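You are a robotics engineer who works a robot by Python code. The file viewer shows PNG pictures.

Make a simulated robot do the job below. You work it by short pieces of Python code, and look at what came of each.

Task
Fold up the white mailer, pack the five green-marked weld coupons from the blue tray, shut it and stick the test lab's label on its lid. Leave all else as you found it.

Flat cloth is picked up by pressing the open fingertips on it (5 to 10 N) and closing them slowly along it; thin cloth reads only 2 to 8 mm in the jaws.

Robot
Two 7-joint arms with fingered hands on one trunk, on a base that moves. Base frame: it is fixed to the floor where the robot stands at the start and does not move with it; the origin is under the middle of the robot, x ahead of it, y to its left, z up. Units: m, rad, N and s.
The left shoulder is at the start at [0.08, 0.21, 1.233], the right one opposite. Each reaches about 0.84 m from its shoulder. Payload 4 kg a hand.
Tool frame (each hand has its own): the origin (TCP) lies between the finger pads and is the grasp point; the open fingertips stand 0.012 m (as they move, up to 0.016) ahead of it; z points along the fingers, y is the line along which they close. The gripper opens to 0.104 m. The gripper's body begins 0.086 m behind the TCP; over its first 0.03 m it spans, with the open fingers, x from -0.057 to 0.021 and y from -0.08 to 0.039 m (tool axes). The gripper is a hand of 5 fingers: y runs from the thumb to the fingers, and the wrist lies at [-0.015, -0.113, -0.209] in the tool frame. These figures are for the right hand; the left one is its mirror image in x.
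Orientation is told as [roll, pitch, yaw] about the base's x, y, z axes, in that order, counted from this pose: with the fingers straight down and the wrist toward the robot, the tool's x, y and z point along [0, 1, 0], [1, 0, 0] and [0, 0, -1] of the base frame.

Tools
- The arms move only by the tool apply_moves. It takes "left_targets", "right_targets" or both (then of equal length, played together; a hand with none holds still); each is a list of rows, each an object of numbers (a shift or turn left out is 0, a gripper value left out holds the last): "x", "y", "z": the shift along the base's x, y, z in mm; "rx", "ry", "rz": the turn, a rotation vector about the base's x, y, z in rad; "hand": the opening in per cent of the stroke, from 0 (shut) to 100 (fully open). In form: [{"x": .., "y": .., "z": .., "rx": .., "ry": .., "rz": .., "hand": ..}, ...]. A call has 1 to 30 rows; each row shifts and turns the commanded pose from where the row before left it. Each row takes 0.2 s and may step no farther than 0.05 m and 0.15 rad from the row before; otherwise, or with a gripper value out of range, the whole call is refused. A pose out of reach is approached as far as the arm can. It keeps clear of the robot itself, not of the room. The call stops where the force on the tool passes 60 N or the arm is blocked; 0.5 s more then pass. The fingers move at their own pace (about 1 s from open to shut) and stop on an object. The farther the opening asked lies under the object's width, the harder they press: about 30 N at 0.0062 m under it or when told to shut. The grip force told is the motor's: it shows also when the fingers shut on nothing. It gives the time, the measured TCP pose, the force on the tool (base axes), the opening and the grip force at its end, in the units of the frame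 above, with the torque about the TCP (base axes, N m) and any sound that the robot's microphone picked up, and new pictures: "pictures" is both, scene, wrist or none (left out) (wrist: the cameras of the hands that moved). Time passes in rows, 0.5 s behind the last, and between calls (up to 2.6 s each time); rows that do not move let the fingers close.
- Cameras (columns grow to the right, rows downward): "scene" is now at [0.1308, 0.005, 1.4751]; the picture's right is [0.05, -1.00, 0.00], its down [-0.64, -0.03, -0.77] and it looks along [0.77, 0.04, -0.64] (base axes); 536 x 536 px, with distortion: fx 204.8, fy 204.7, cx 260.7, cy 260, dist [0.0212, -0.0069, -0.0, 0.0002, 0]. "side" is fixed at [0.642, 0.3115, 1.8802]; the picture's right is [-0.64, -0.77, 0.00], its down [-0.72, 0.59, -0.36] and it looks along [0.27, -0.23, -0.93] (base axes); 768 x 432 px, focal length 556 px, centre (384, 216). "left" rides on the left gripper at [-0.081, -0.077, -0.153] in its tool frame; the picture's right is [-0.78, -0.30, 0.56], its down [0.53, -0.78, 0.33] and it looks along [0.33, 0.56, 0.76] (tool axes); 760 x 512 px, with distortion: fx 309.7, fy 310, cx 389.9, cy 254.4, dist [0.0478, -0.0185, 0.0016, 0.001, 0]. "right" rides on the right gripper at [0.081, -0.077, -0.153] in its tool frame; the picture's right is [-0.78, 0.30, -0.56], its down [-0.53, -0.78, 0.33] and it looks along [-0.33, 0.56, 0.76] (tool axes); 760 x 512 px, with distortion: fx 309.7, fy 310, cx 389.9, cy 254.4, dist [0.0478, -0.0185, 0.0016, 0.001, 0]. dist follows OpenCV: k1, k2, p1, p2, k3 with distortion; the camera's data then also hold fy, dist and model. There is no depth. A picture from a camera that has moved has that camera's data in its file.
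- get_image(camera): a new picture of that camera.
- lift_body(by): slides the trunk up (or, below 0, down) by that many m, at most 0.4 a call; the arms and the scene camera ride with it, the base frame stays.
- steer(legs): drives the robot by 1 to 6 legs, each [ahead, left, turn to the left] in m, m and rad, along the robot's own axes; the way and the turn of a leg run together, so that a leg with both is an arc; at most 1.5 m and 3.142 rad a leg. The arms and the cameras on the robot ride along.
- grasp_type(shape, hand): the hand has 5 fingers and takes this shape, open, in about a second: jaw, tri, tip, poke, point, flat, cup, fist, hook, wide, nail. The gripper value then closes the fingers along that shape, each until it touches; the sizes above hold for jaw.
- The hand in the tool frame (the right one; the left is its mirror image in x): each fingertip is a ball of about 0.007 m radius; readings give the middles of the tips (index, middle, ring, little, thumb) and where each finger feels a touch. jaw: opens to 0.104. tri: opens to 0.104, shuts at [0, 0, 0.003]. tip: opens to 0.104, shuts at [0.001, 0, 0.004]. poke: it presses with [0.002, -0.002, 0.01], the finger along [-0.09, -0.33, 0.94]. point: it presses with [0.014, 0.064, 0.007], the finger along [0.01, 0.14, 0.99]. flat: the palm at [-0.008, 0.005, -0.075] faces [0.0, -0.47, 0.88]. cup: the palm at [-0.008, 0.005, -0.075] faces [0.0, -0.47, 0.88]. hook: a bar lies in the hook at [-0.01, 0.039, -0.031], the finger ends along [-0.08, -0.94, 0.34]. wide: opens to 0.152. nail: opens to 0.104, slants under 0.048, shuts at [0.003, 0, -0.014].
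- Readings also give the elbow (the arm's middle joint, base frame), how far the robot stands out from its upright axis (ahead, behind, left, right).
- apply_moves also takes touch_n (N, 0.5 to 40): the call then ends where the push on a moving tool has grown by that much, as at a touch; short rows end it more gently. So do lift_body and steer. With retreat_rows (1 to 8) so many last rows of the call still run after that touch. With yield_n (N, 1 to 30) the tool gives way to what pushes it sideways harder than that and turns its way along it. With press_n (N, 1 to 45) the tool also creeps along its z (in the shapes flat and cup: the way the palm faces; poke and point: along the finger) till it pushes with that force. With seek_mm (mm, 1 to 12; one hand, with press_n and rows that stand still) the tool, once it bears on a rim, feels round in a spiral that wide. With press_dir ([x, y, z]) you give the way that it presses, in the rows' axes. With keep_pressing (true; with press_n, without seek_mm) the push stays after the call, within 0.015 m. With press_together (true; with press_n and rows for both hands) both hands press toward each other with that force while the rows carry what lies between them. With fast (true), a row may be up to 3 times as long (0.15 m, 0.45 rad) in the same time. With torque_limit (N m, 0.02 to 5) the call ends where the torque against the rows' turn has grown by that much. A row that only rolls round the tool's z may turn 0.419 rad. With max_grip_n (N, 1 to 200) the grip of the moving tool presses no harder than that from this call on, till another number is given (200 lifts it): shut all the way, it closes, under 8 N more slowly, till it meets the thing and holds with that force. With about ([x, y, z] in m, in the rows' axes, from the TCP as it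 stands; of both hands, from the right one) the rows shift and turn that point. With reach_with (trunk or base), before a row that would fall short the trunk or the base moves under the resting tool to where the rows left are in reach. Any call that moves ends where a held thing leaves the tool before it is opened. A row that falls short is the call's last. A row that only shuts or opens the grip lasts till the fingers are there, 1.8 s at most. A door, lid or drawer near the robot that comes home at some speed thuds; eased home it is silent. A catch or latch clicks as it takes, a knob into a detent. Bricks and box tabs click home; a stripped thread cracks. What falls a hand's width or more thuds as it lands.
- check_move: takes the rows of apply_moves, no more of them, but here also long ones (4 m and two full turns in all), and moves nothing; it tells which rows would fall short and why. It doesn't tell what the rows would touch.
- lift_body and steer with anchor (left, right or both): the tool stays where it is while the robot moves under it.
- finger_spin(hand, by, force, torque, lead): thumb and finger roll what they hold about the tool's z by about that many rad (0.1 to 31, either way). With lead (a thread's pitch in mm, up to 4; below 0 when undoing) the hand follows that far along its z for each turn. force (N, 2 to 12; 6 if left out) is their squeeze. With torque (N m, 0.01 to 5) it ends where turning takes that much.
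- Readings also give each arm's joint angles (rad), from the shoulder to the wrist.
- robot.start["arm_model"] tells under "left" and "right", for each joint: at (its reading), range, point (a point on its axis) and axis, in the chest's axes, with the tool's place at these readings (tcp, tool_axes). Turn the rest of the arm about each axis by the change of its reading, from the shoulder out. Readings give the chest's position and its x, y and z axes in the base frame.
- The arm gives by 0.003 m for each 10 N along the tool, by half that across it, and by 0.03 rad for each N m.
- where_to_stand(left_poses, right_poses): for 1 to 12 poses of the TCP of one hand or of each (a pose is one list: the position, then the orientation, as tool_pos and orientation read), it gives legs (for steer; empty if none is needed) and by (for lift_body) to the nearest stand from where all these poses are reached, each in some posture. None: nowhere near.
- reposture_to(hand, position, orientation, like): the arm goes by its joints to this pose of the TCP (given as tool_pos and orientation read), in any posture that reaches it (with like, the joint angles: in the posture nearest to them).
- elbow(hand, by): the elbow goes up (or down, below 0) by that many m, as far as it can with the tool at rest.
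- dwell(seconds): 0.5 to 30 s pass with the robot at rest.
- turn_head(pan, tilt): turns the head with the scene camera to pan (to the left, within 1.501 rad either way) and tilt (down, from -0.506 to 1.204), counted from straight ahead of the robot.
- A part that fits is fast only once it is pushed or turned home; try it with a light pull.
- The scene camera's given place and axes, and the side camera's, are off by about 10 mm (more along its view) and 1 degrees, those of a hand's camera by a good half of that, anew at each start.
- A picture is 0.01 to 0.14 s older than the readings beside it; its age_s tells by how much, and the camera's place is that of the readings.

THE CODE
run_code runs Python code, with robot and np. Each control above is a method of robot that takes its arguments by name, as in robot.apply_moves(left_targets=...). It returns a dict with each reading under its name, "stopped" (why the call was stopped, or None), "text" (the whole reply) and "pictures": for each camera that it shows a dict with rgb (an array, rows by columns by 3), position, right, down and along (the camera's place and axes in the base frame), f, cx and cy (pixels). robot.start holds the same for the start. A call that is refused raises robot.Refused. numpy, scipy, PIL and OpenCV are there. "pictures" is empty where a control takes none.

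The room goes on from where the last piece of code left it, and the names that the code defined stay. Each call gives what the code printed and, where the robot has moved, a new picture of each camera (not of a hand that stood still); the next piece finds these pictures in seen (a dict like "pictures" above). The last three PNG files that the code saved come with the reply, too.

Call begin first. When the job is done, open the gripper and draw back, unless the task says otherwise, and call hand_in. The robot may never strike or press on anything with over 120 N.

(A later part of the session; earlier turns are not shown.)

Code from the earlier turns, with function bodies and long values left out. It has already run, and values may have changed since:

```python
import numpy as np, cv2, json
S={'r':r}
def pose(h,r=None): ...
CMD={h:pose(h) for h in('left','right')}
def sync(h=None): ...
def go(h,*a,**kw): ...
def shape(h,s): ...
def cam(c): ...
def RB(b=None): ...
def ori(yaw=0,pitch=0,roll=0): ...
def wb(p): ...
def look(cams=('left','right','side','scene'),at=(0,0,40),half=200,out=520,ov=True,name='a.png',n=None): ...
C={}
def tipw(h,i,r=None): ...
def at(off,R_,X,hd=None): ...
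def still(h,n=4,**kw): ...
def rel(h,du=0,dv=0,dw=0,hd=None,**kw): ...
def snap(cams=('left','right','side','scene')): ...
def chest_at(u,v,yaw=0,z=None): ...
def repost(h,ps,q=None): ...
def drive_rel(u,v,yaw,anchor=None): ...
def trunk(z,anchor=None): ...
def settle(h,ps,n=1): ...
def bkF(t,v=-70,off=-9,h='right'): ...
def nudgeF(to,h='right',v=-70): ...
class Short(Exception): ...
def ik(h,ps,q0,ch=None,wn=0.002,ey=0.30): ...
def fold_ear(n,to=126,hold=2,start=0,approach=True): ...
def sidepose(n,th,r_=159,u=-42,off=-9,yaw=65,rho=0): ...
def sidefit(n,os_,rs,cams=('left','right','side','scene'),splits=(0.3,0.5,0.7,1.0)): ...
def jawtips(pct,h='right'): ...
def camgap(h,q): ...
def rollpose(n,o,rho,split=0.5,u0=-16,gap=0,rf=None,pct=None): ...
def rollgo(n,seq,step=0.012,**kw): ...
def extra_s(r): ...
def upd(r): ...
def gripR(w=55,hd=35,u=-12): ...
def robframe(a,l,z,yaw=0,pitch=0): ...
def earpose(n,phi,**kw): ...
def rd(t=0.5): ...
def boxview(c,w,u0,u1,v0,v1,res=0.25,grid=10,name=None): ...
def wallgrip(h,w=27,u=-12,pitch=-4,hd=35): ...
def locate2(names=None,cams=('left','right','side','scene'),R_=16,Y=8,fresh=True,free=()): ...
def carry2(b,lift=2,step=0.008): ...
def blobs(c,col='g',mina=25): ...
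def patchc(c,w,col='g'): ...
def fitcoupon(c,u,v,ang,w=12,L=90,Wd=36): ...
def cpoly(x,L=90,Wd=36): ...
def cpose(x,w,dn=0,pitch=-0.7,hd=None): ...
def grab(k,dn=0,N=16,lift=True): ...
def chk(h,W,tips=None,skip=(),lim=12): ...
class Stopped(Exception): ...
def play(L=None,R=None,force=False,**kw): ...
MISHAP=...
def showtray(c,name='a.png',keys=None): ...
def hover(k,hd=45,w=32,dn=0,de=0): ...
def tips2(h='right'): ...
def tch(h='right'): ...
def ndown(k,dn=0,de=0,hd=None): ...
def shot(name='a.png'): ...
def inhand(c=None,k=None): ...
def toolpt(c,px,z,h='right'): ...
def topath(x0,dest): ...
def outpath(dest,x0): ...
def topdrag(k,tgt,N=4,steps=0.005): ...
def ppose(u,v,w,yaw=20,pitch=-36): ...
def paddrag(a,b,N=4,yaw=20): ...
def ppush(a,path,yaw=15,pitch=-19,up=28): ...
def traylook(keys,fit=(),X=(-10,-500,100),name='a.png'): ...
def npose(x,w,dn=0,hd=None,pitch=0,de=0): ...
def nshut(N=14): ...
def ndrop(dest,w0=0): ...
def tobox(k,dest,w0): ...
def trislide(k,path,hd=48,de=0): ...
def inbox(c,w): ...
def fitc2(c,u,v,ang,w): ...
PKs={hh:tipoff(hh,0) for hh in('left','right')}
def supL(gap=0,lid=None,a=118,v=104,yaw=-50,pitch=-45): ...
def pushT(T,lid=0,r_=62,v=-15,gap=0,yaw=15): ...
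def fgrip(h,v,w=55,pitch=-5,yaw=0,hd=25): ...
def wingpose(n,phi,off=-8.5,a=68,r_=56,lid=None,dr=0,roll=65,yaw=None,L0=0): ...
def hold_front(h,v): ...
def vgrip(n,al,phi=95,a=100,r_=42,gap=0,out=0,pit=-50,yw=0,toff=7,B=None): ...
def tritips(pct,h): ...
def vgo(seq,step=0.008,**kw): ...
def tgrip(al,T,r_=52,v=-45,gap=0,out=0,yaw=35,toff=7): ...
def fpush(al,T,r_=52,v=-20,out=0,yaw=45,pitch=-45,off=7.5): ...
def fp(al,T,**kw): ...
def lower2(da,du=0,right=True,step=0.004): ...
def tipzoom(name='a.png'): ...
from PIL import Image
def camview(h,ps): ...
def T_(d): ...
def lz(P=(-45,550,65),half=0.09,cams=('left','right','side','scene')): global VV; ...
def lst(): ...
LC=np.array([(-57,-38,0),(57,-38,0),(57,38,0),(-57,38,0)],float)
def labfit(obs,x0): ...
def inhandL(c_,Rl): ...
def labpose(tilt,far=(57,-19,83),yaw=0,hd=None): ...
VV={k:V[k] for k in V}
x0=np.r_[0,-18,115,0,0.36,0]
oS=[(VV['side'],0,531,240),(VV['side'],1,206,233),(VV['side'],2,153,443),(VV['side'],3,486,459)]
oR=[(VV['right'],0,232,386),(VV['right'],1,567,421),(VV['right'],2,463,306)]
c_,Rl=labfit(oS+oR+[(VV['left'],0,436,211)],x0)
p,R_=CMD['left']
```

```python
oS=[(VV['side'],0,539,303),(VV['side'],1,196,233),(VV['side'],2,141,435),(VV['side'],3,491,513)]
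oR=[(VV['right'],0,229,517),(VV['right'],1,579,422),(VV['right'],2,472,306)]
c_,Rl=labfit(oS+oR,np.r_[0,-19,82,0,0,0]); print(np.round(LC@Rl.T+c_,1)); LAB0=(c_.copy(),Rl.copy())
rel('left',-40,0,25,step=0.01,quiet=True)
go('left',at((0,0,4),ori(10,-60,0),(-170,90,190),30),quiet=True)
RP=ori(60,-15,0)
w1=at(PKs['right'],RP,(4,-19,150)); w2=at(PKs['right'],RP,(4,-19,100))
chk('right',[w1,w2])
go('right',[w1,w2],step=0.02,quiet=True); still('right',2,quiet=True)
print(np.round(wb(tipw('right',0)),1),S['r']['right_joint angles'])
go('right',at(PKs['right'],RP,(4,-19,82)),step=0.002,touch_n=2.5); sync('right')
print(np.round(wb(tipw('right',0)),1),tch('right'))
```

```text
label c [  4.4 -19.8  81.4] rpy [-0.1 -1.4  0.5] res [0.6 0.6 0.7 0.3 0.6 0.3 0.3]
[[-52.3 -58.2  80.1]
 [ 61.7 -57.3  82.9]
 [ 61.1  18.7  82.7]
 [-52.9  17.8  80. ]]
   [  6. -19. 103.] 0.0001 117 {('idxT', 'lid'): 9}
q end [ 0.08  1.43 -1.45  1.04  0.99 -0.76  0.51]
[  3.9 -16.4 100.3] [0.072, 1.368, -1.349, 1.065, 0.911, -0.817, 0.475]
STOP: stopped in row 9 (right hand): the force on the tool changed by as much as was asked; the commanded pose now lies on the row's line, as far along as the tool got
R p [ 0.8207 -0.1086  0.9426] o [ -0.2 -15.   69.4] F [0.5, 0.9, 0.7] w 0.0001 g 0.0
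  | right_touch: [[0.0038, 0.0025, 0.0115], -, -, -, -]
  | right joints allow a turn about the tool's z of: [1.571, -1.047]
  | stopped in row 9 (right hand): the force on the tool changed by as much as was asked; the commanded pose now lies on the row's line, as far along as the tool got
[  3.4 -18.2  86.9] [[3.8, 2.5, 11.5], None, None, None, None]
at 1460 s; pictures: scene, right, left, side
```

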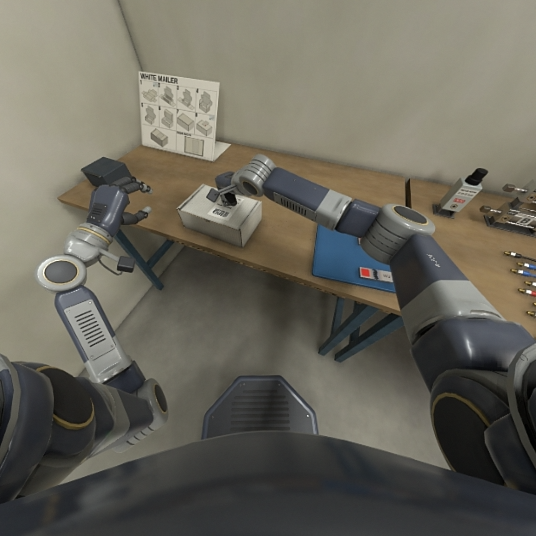

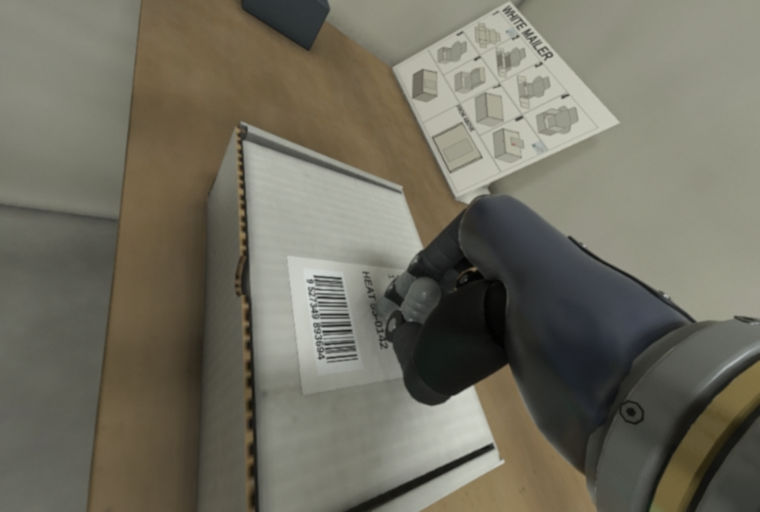

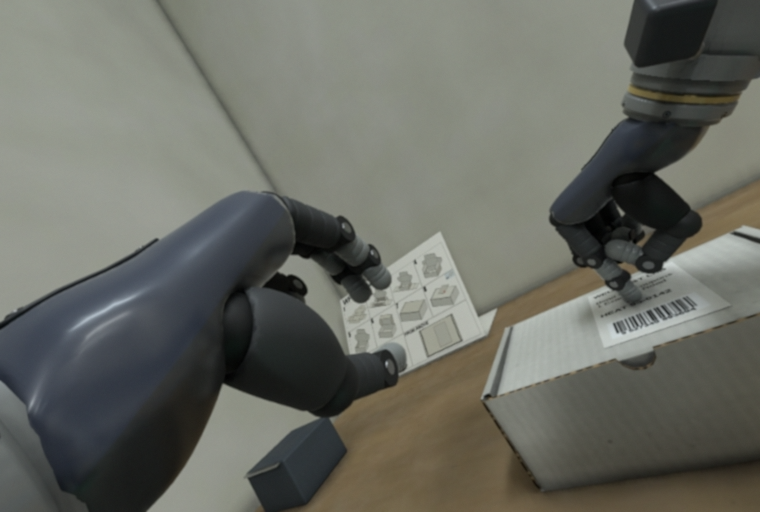

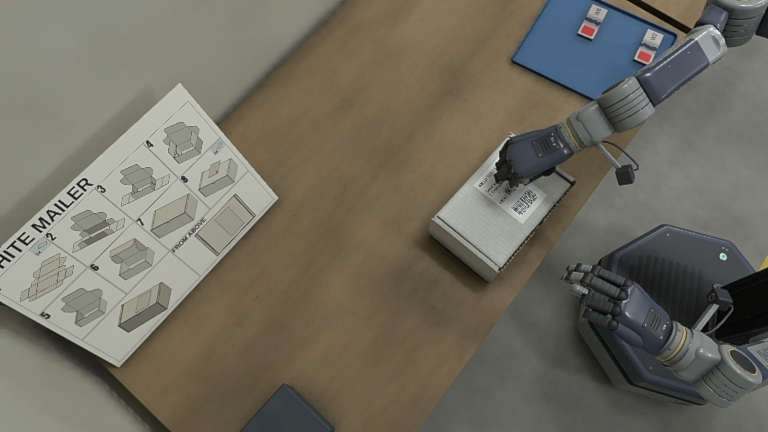

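```python
def rF():
    r=S['r']; return RB().T@np.array(r.get('right_mean force',r['right_contact_force']))
def pressdown(Fmax=9,dmax=7,hold=4):
    d=0
    while d<dmax:
        rel('right',0,0,-1,quiet=True); still('right',3,quiet=True); d+=1
        F=rF(); print('  ',d,np.round(wb(tipw('right',0)),1),np.round(F,1))
        if F[2]>Fmax-1.2: break
    still('right',hold,quiet=True); print('  hold',np.round(wb(tipw('right',0)),1),np.round(rF(),1))
pressdown()
lz(P=(0,-18,85),half=0.13)
```

```text
1 [  3.9 -16.8  88. ] [-0.2 -0.5  2.6]
   2 [  3.9 -16.7  86.5] [-0.5 -0.5  3.4]
   3 [  4.3 -15.1  87.2] [-0.6 -0.7  5.2]
   4 [  1.2 -21.4  86.6] [0.5 1.3 6.1]
   5 [  1.1 -21.4  86.6] [2.  1.4 7.6]
   6 [  2.  -21.1  86.5] [1.  0.2 9.4]
  hold [  1.4 -20.6  88.1] [ 1.1 -0.   8.9]
at 1470 s; pictures: scene, side, a.png
```

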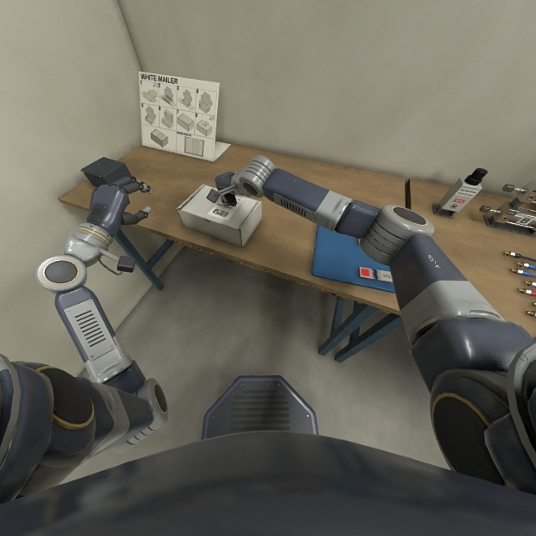

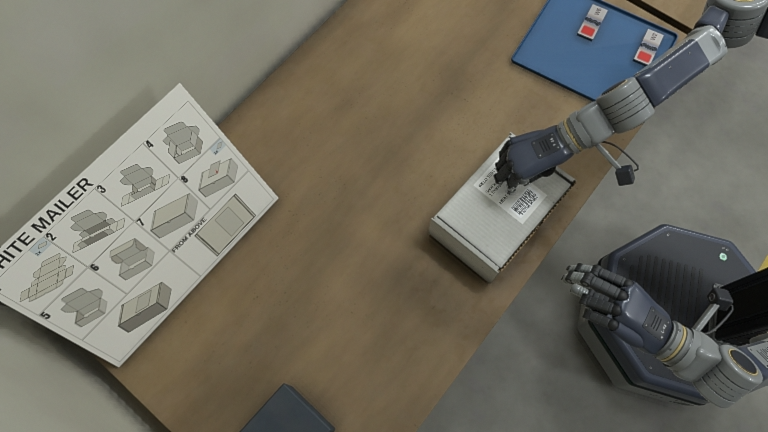

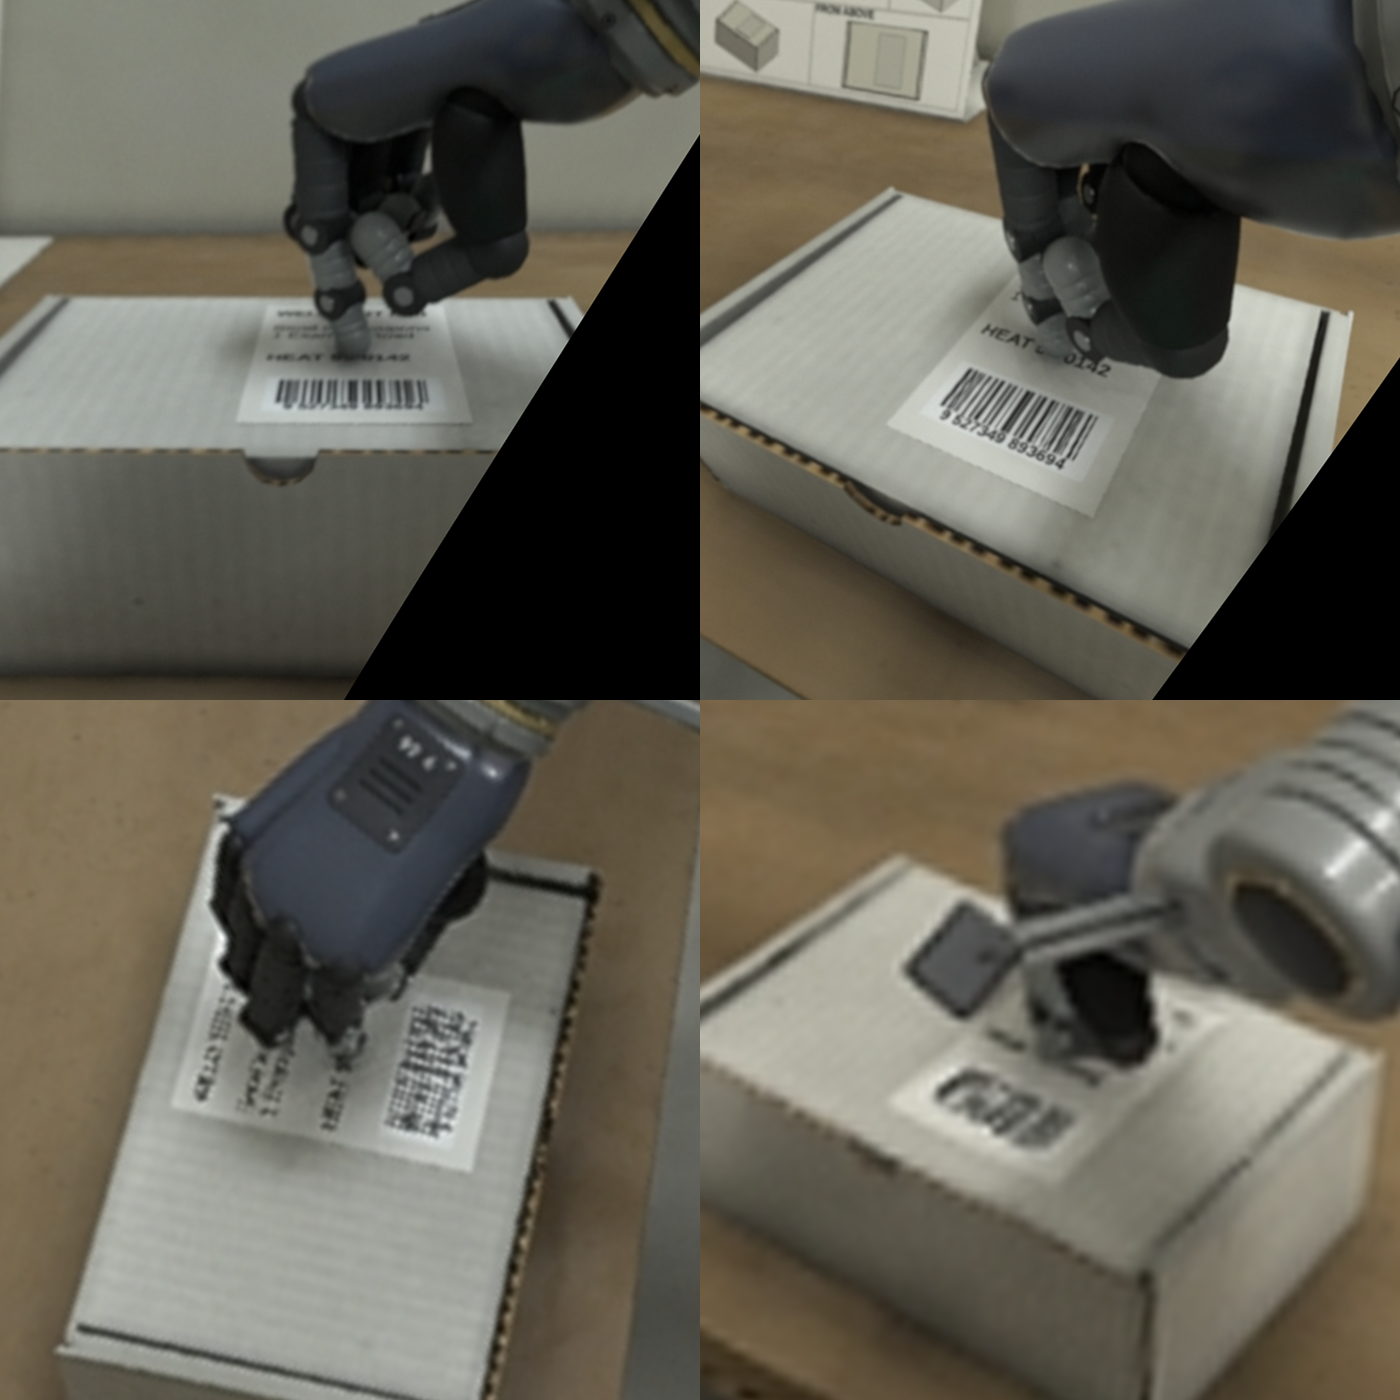

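```python
wc=wb(CMD['right'][0]+CMD['right'][1]@(PKs['right']/1000))[2]; print('cmd w',wc)
rel('right',0,0,22,step=0.008,quiet=True)
pts_=[(48,-45),(48,-20),(48,6),(4,6),(-40,6),(-40,-20),(-40,-45),(4,-45)]
for (u_,v_) in pts_:
    dw=0.02*u_
    go('right',[at(PKs['right'],RP,(u_,v_,101+dw)),at(PKs['right'],RP,(u_,v_,93+dw))],step=0.02,quiet=True)
    go('right',at(PKs['right'],RP,(u_,v_,wc+dw+1)),step=0.003,quiet=True); still('right',3,quiet=True)
    F=rF(); k=0
    while F[2]<7.8 and k<4:
        rel('right',0,0,-1,quiet=True); still('right',3,quiet=True); F=rF(); k+=1
    print((u_,v_),np.round(wb(tipw('right',0)),1),np.round(F,1),k)
    go('right',at(PKs['right'],RP,(u_,v_,101+dw)),step=0.008,quiet=True)
lz(P=(0,-18,85),half=0.13)
```

```text
cmd w 80.59870707293358
(48, -45) [ 47.9 -41.5  86.9] [-0.7 -1.   9.1] 1
(48, -20) [ 47.1 -16.4  89.4] [-0.7 -0.3  7.9] 0
(48, 6) [47.8  8.7 87.2] [ 0.3 -1.5  8.1] 0
(4, 6) [ 3.7 10.  86.2] [ 0.3 -0.8  9.1] 1
(-40, 6) [-39.5   8.9  85.4] [ 0.  -0.6  8.6] 1
(-40, -20) [-39.9 -17.2  85.9] [ 0.6 -1.5  7.9] 0
(-40, -45) [-38.8 -40.7  85.5] [-0.7 -0.4  8.8] 1
(4, -45) [  4.1 -40.9  87. ] [ 0.3 -0.6  8.3] 0
at 1508 s; pictures: scene, right, side, a.png
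```

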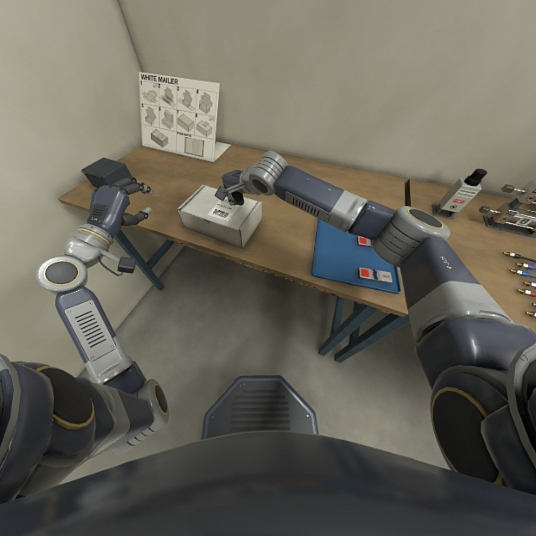

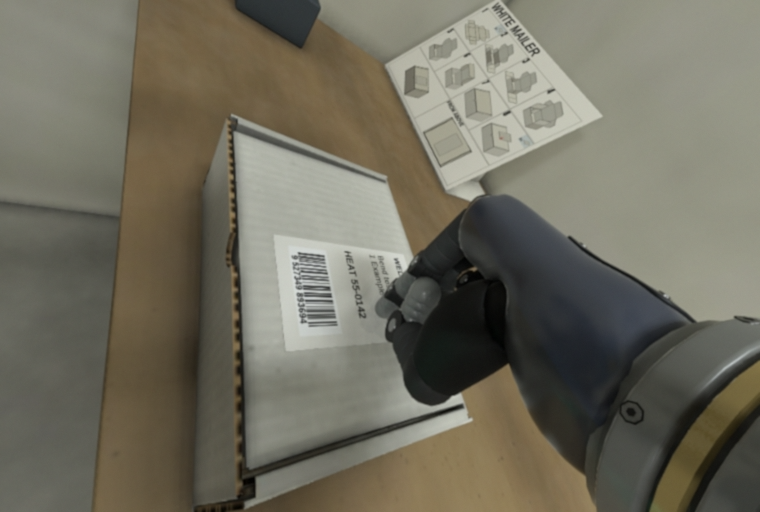

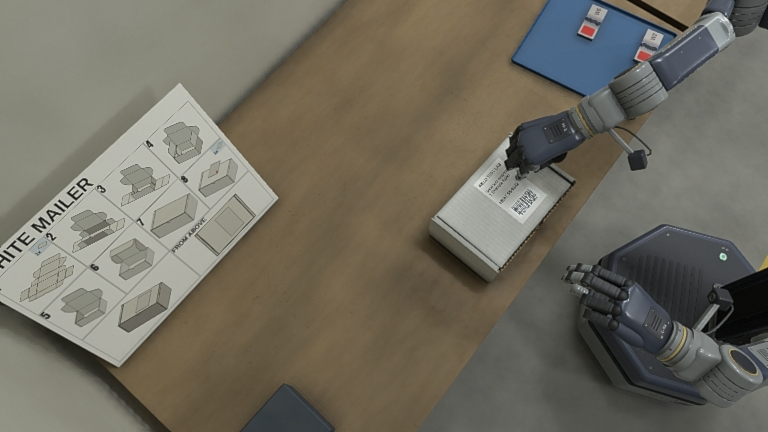

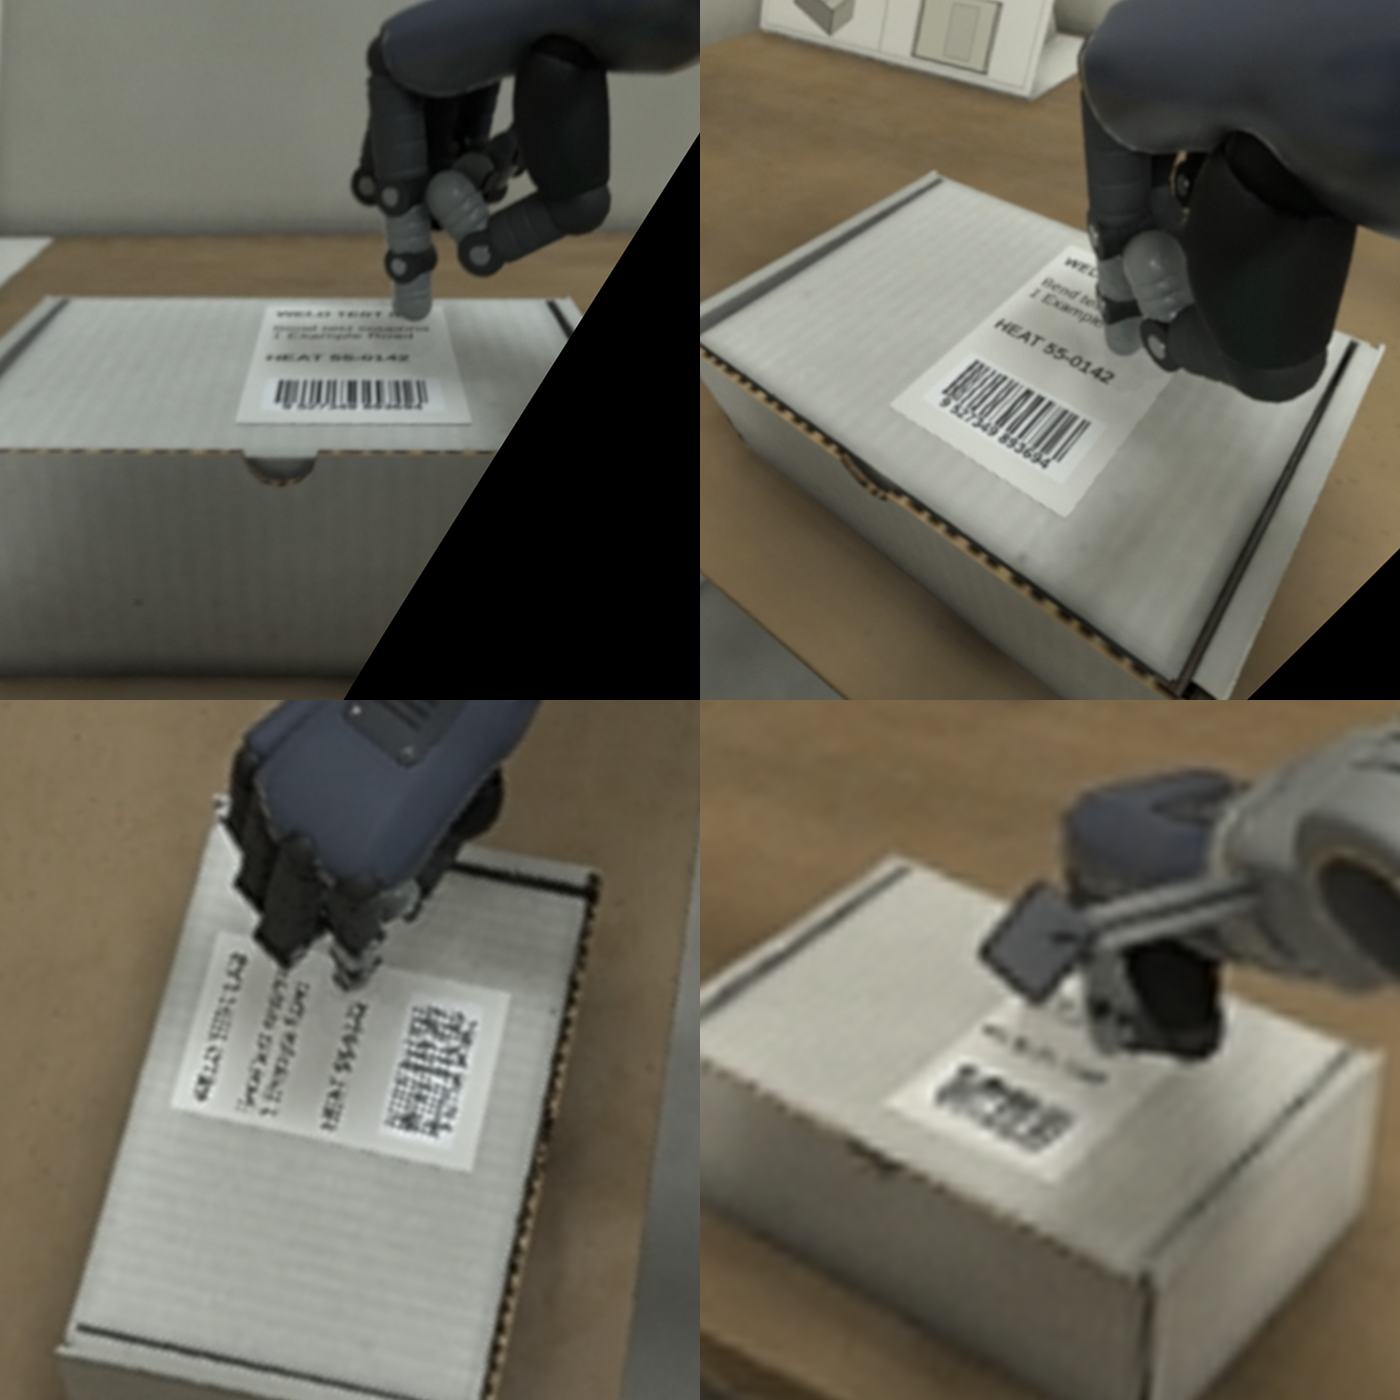

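```python
ref=cam('left')
def wipe(a,b,dz=1.5,step=0.004):
    go('right',[at(PKs['right'],RP,(*a,101+0.02*a[0])),at(PKs['right'],RP,(*a,93+0.02*a[0]))],step=0.02,quiet=True)
    go('right',at(PKs['right'],RP,(*a,wc+dz+0.02*a[0])),step=0.003,quiet=True); still('right',3,quiet=True); F0=rF()
    go('right',at(PKs['right'],RP,(*b,wc+dz+0.02*b[0])),step=step,quiet=True); F1=rF(); t1=wb(tipw('right',0))
    print(a,b,np.round(F0,1),np.round(F1,1),np.round(t1,1))
    go('right',at(PKs['right'],RP,(*b,101+0.02*b[0])),step=0.008,quiet=True)
wipe((20,-22),(2,-22),step=0.002)
go('right',at(PKs['right'],RP,(4,-45,101)),quiet=True)
now=cam('left')
a_=boxview(ref,81,-85,85,-125,60,0.25); b_=boxview(now,81,-85,85,-125,60,0.25)
Image.fromarray(np.hstack([a_,b_])).save('a.png')
g1=cv2.cvtColor(a_,cv2.COLOR_RGB2GRAY).astype(np.float32); g2=cv2.cvtColor(b_,cv2.COLOR_RGB2GRAY).astype(np.float32)
def shift(r0,r1,c0,c1):
    w_=cv2.createHanningWindow((c1-c0,r1-r0),cv2.CV_32F); s,_=cv2.phaseCorrelate(g1[r0:r1,c0:c1].copy(),g2[r0:r1,c0:c1].copy(),w_); return np.round(np.array(s)*0.25,2)
print('label shift mm',shift(380,580,140,500),'front edge',shift(600,680,100,400))
```

```text
(20, -22) (2, -22) [ 0.5 -1.2  7.5] [ 1.2 -0.6  8.1] [  5.  -18.3  87.3]
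label shift mm [-0.95  1.39] front edge [-0.36  0.08]
at 1515 s; pictures: scene, side, a.png
```

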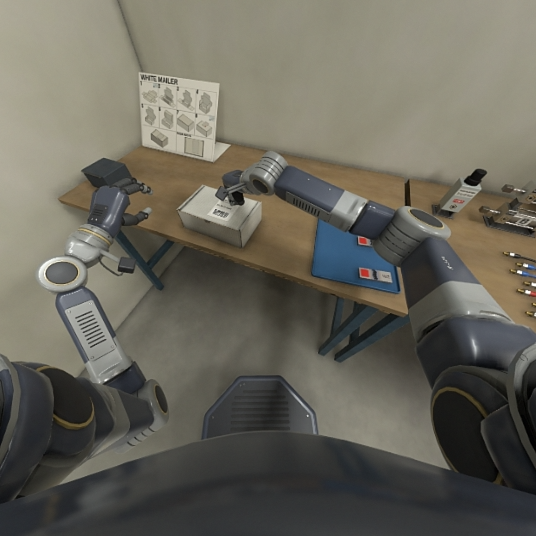

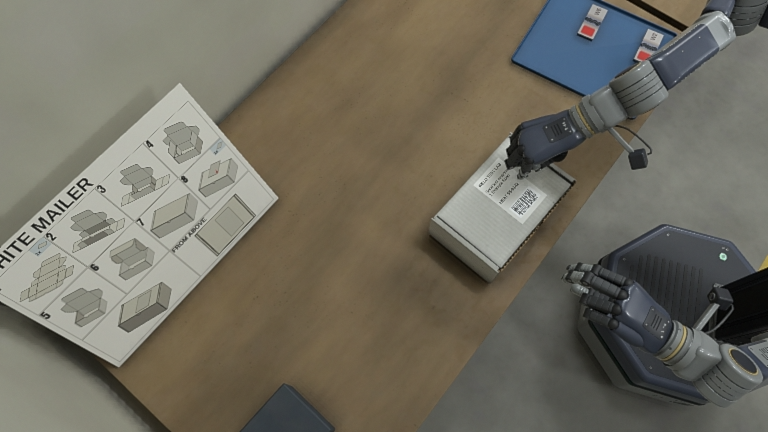

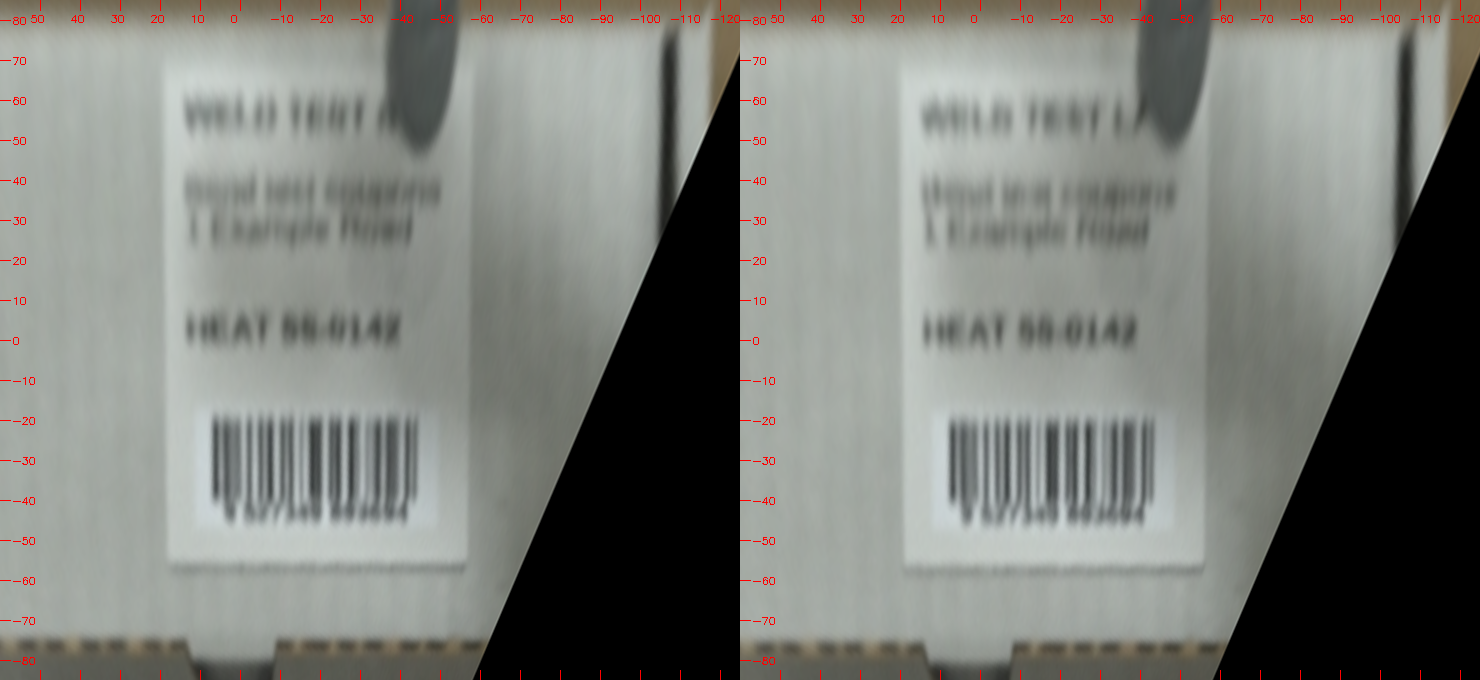

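```python
for v_ in (-50,-31,-12,7):
    wipe((52,v_),(-46,v_),dz=1.5,step=0.006)
go('right',at(PKs['right'],RP,(-30,-60,170)),quiet=True)
go('right',at(PKs['right'],ori(65,-25,0),(20,-240,200)),quiet=True)
look(at=(0,0,60),half=160,out=700,ov=False)
boxview(C['side'],81,-100,100,-140,140,0.25,name='b.png');
```

```text
(52, -50) (-46, -50) [-0.7 -1.   7. ] [ 1.2 -0.3  3.6] [-44.6 -47.7  84.7]
(52, -31) (-46, -31) [-0.2 -0.6  6.6] [ 1.5 -0.8  4.4] [-46.8 -29.6  84.8]
(52, -12) (-46, -12) [ 0.1 -0.4  5.5] [1.4 0.4 5.2] [-44.7  -8.4  85.8]
(52, 7) (-46, 7) [-1.3 -1.3  6.3] [1.2 0.5 3.5] [-52.1   6.2  85.7]
at 1552 s; pictures: scene, right, side, a.png, b.png
```

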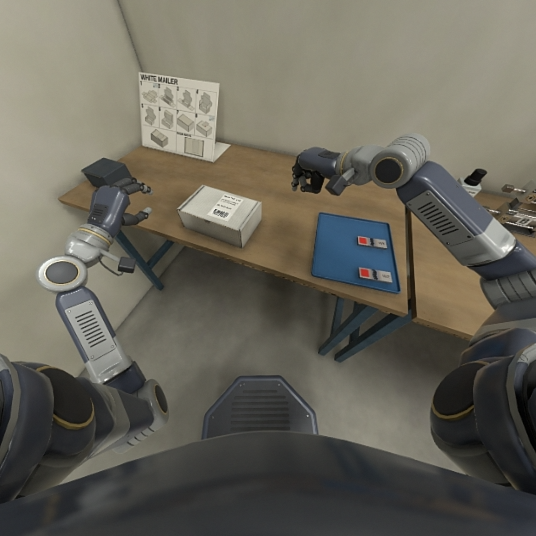

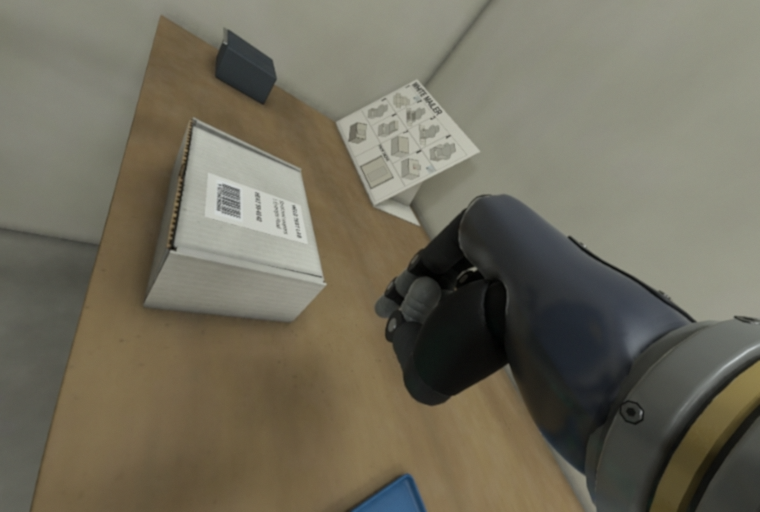

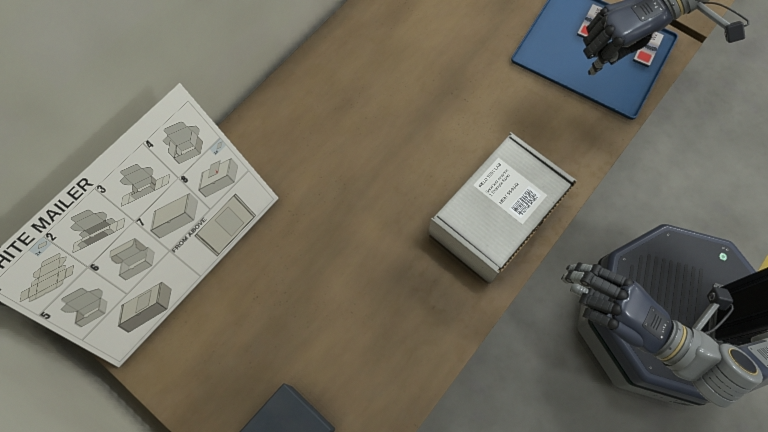

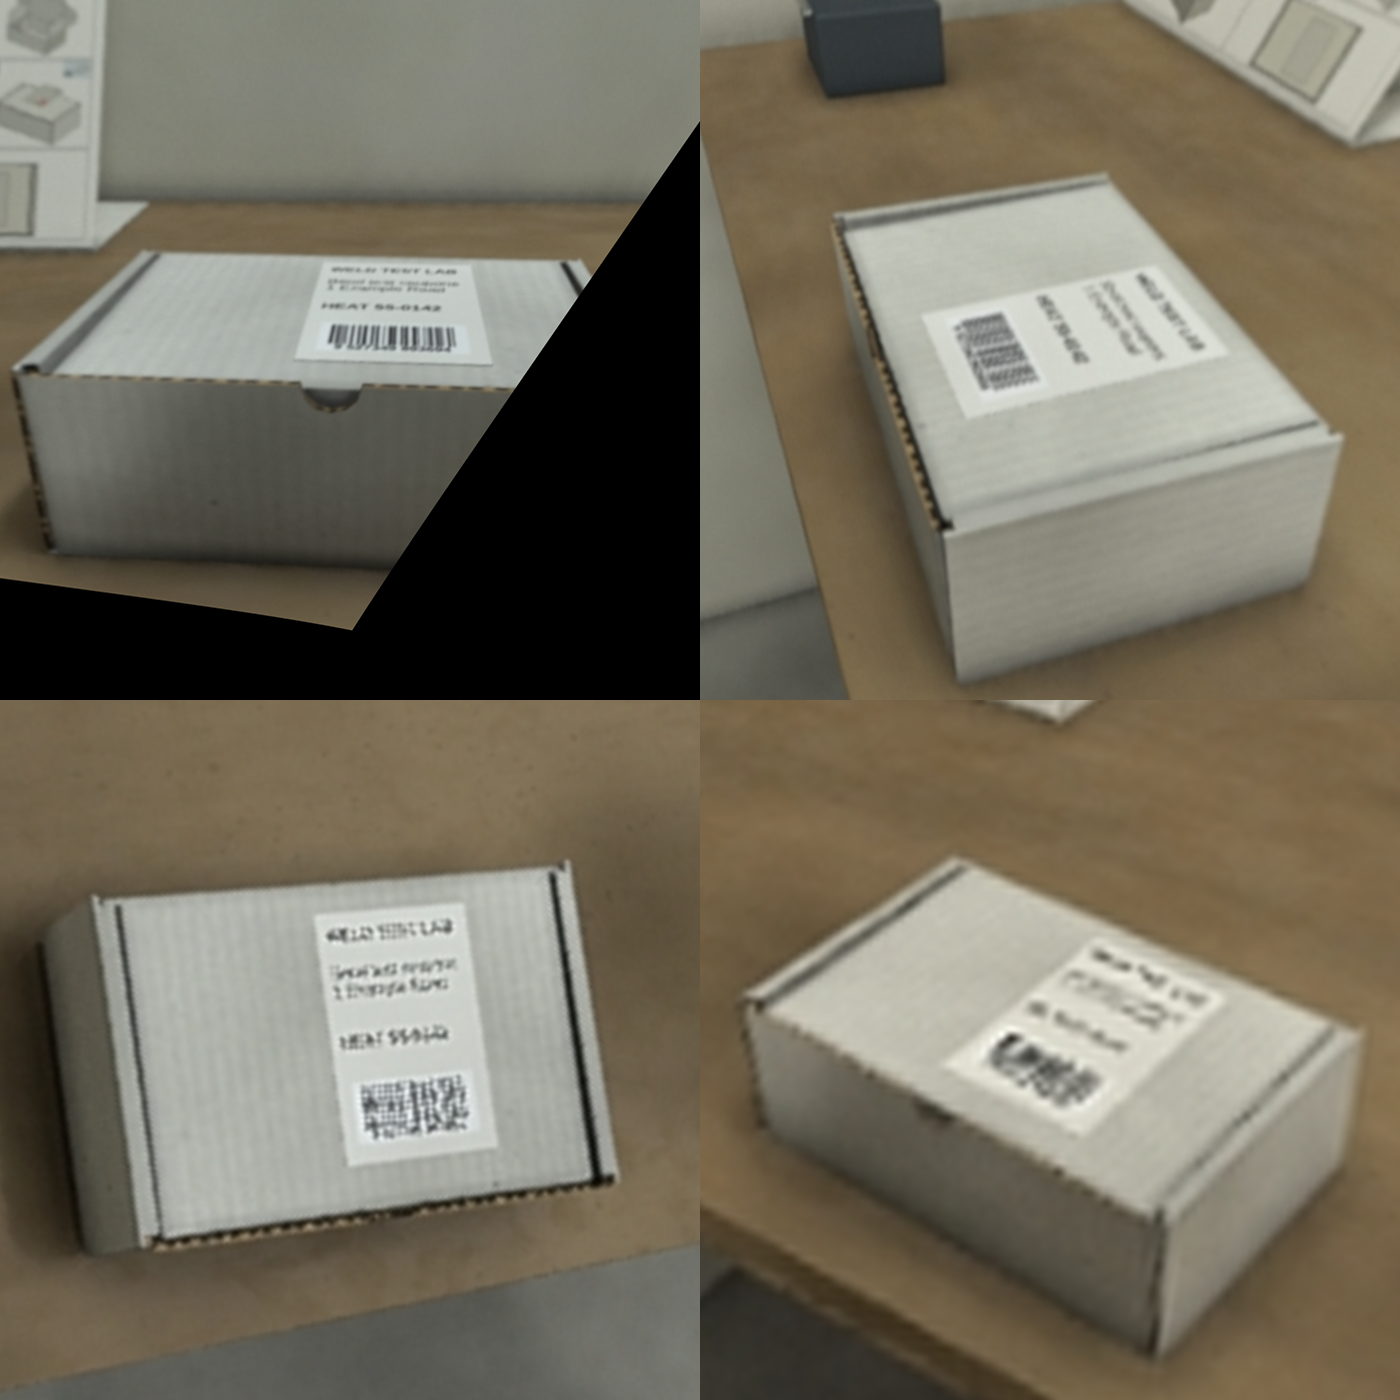

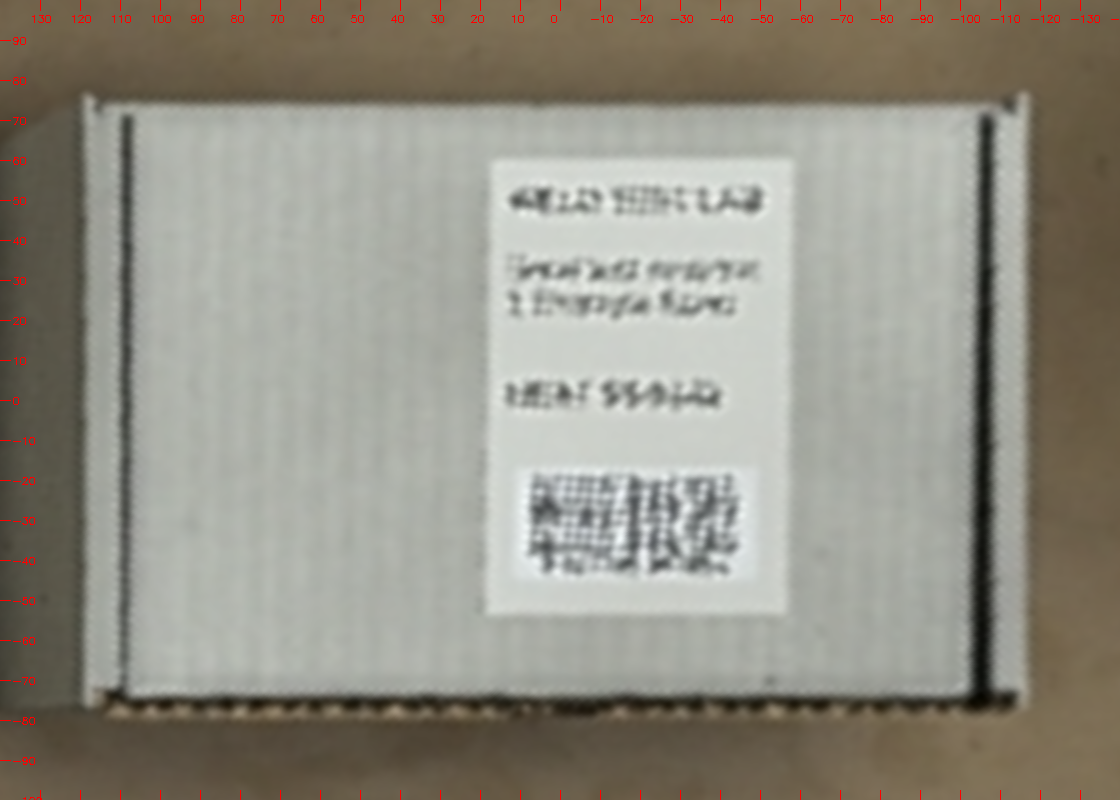

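```python
rel('right',-60,-40,70,quiet=True)
rel('left',-40,0,50,quiet=True)
shape('right','jaw'); shape('left','jaw'); sync()
play(L=(*CMD['left'],100),R=(*CMD['right'],100),quiet=True,max_grip_n=200)
drive_rel(-760,-330,10)
r=upd(robot.dwell(seconds=5))
print(np.round(wb(pose('left')[0])),np.round(wb(pose('right')[0])),r['left_width'],r['right_width'])
snap(('side','scene'))
s0=robot.start['pictures']['side']['rgb'] if 'side' in robot.start['pictures'] else None
print(list(robot.start['pictures']))
if s0 is not None:
    d=np.abs(s0.astype(int)-C['side']['rgb'].astype(int)).astype(np.uint8)
    Image.fromarray(np.vstack([np.hstack([s0,C['side']['rgb']]),np.hstack([np.clip(d.astype(int)*2,0,255).astype(np.uint8),((s0.astype(int)+C['side']['rgb'])//2).astype(np.uint8)])])).save('a.png')
Image.fromarray(np.hstack([robot.start['pictures']['scene']['rgb'],C['scene']['rgb']])).resize((1608,804),Image.LANCZOS).save('b.png')
print(MISHAP)
```

```text
base [-758. -326.    0.] 9.8 None
[-316.   55.  243.] [-241. -346.  274.] 0.0947 0.0994
['scene', 'right', 'left', 'side']
['W4 slipped and fell ~8 cm back into the tray, face down; hand then pushed the empty box ~19 cm along the bench', 'W3 slipped and fell ~11 cm onto the bench next to the box']
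at 1564 s; pictures: scene, right, left, side, a.png, b.png
```

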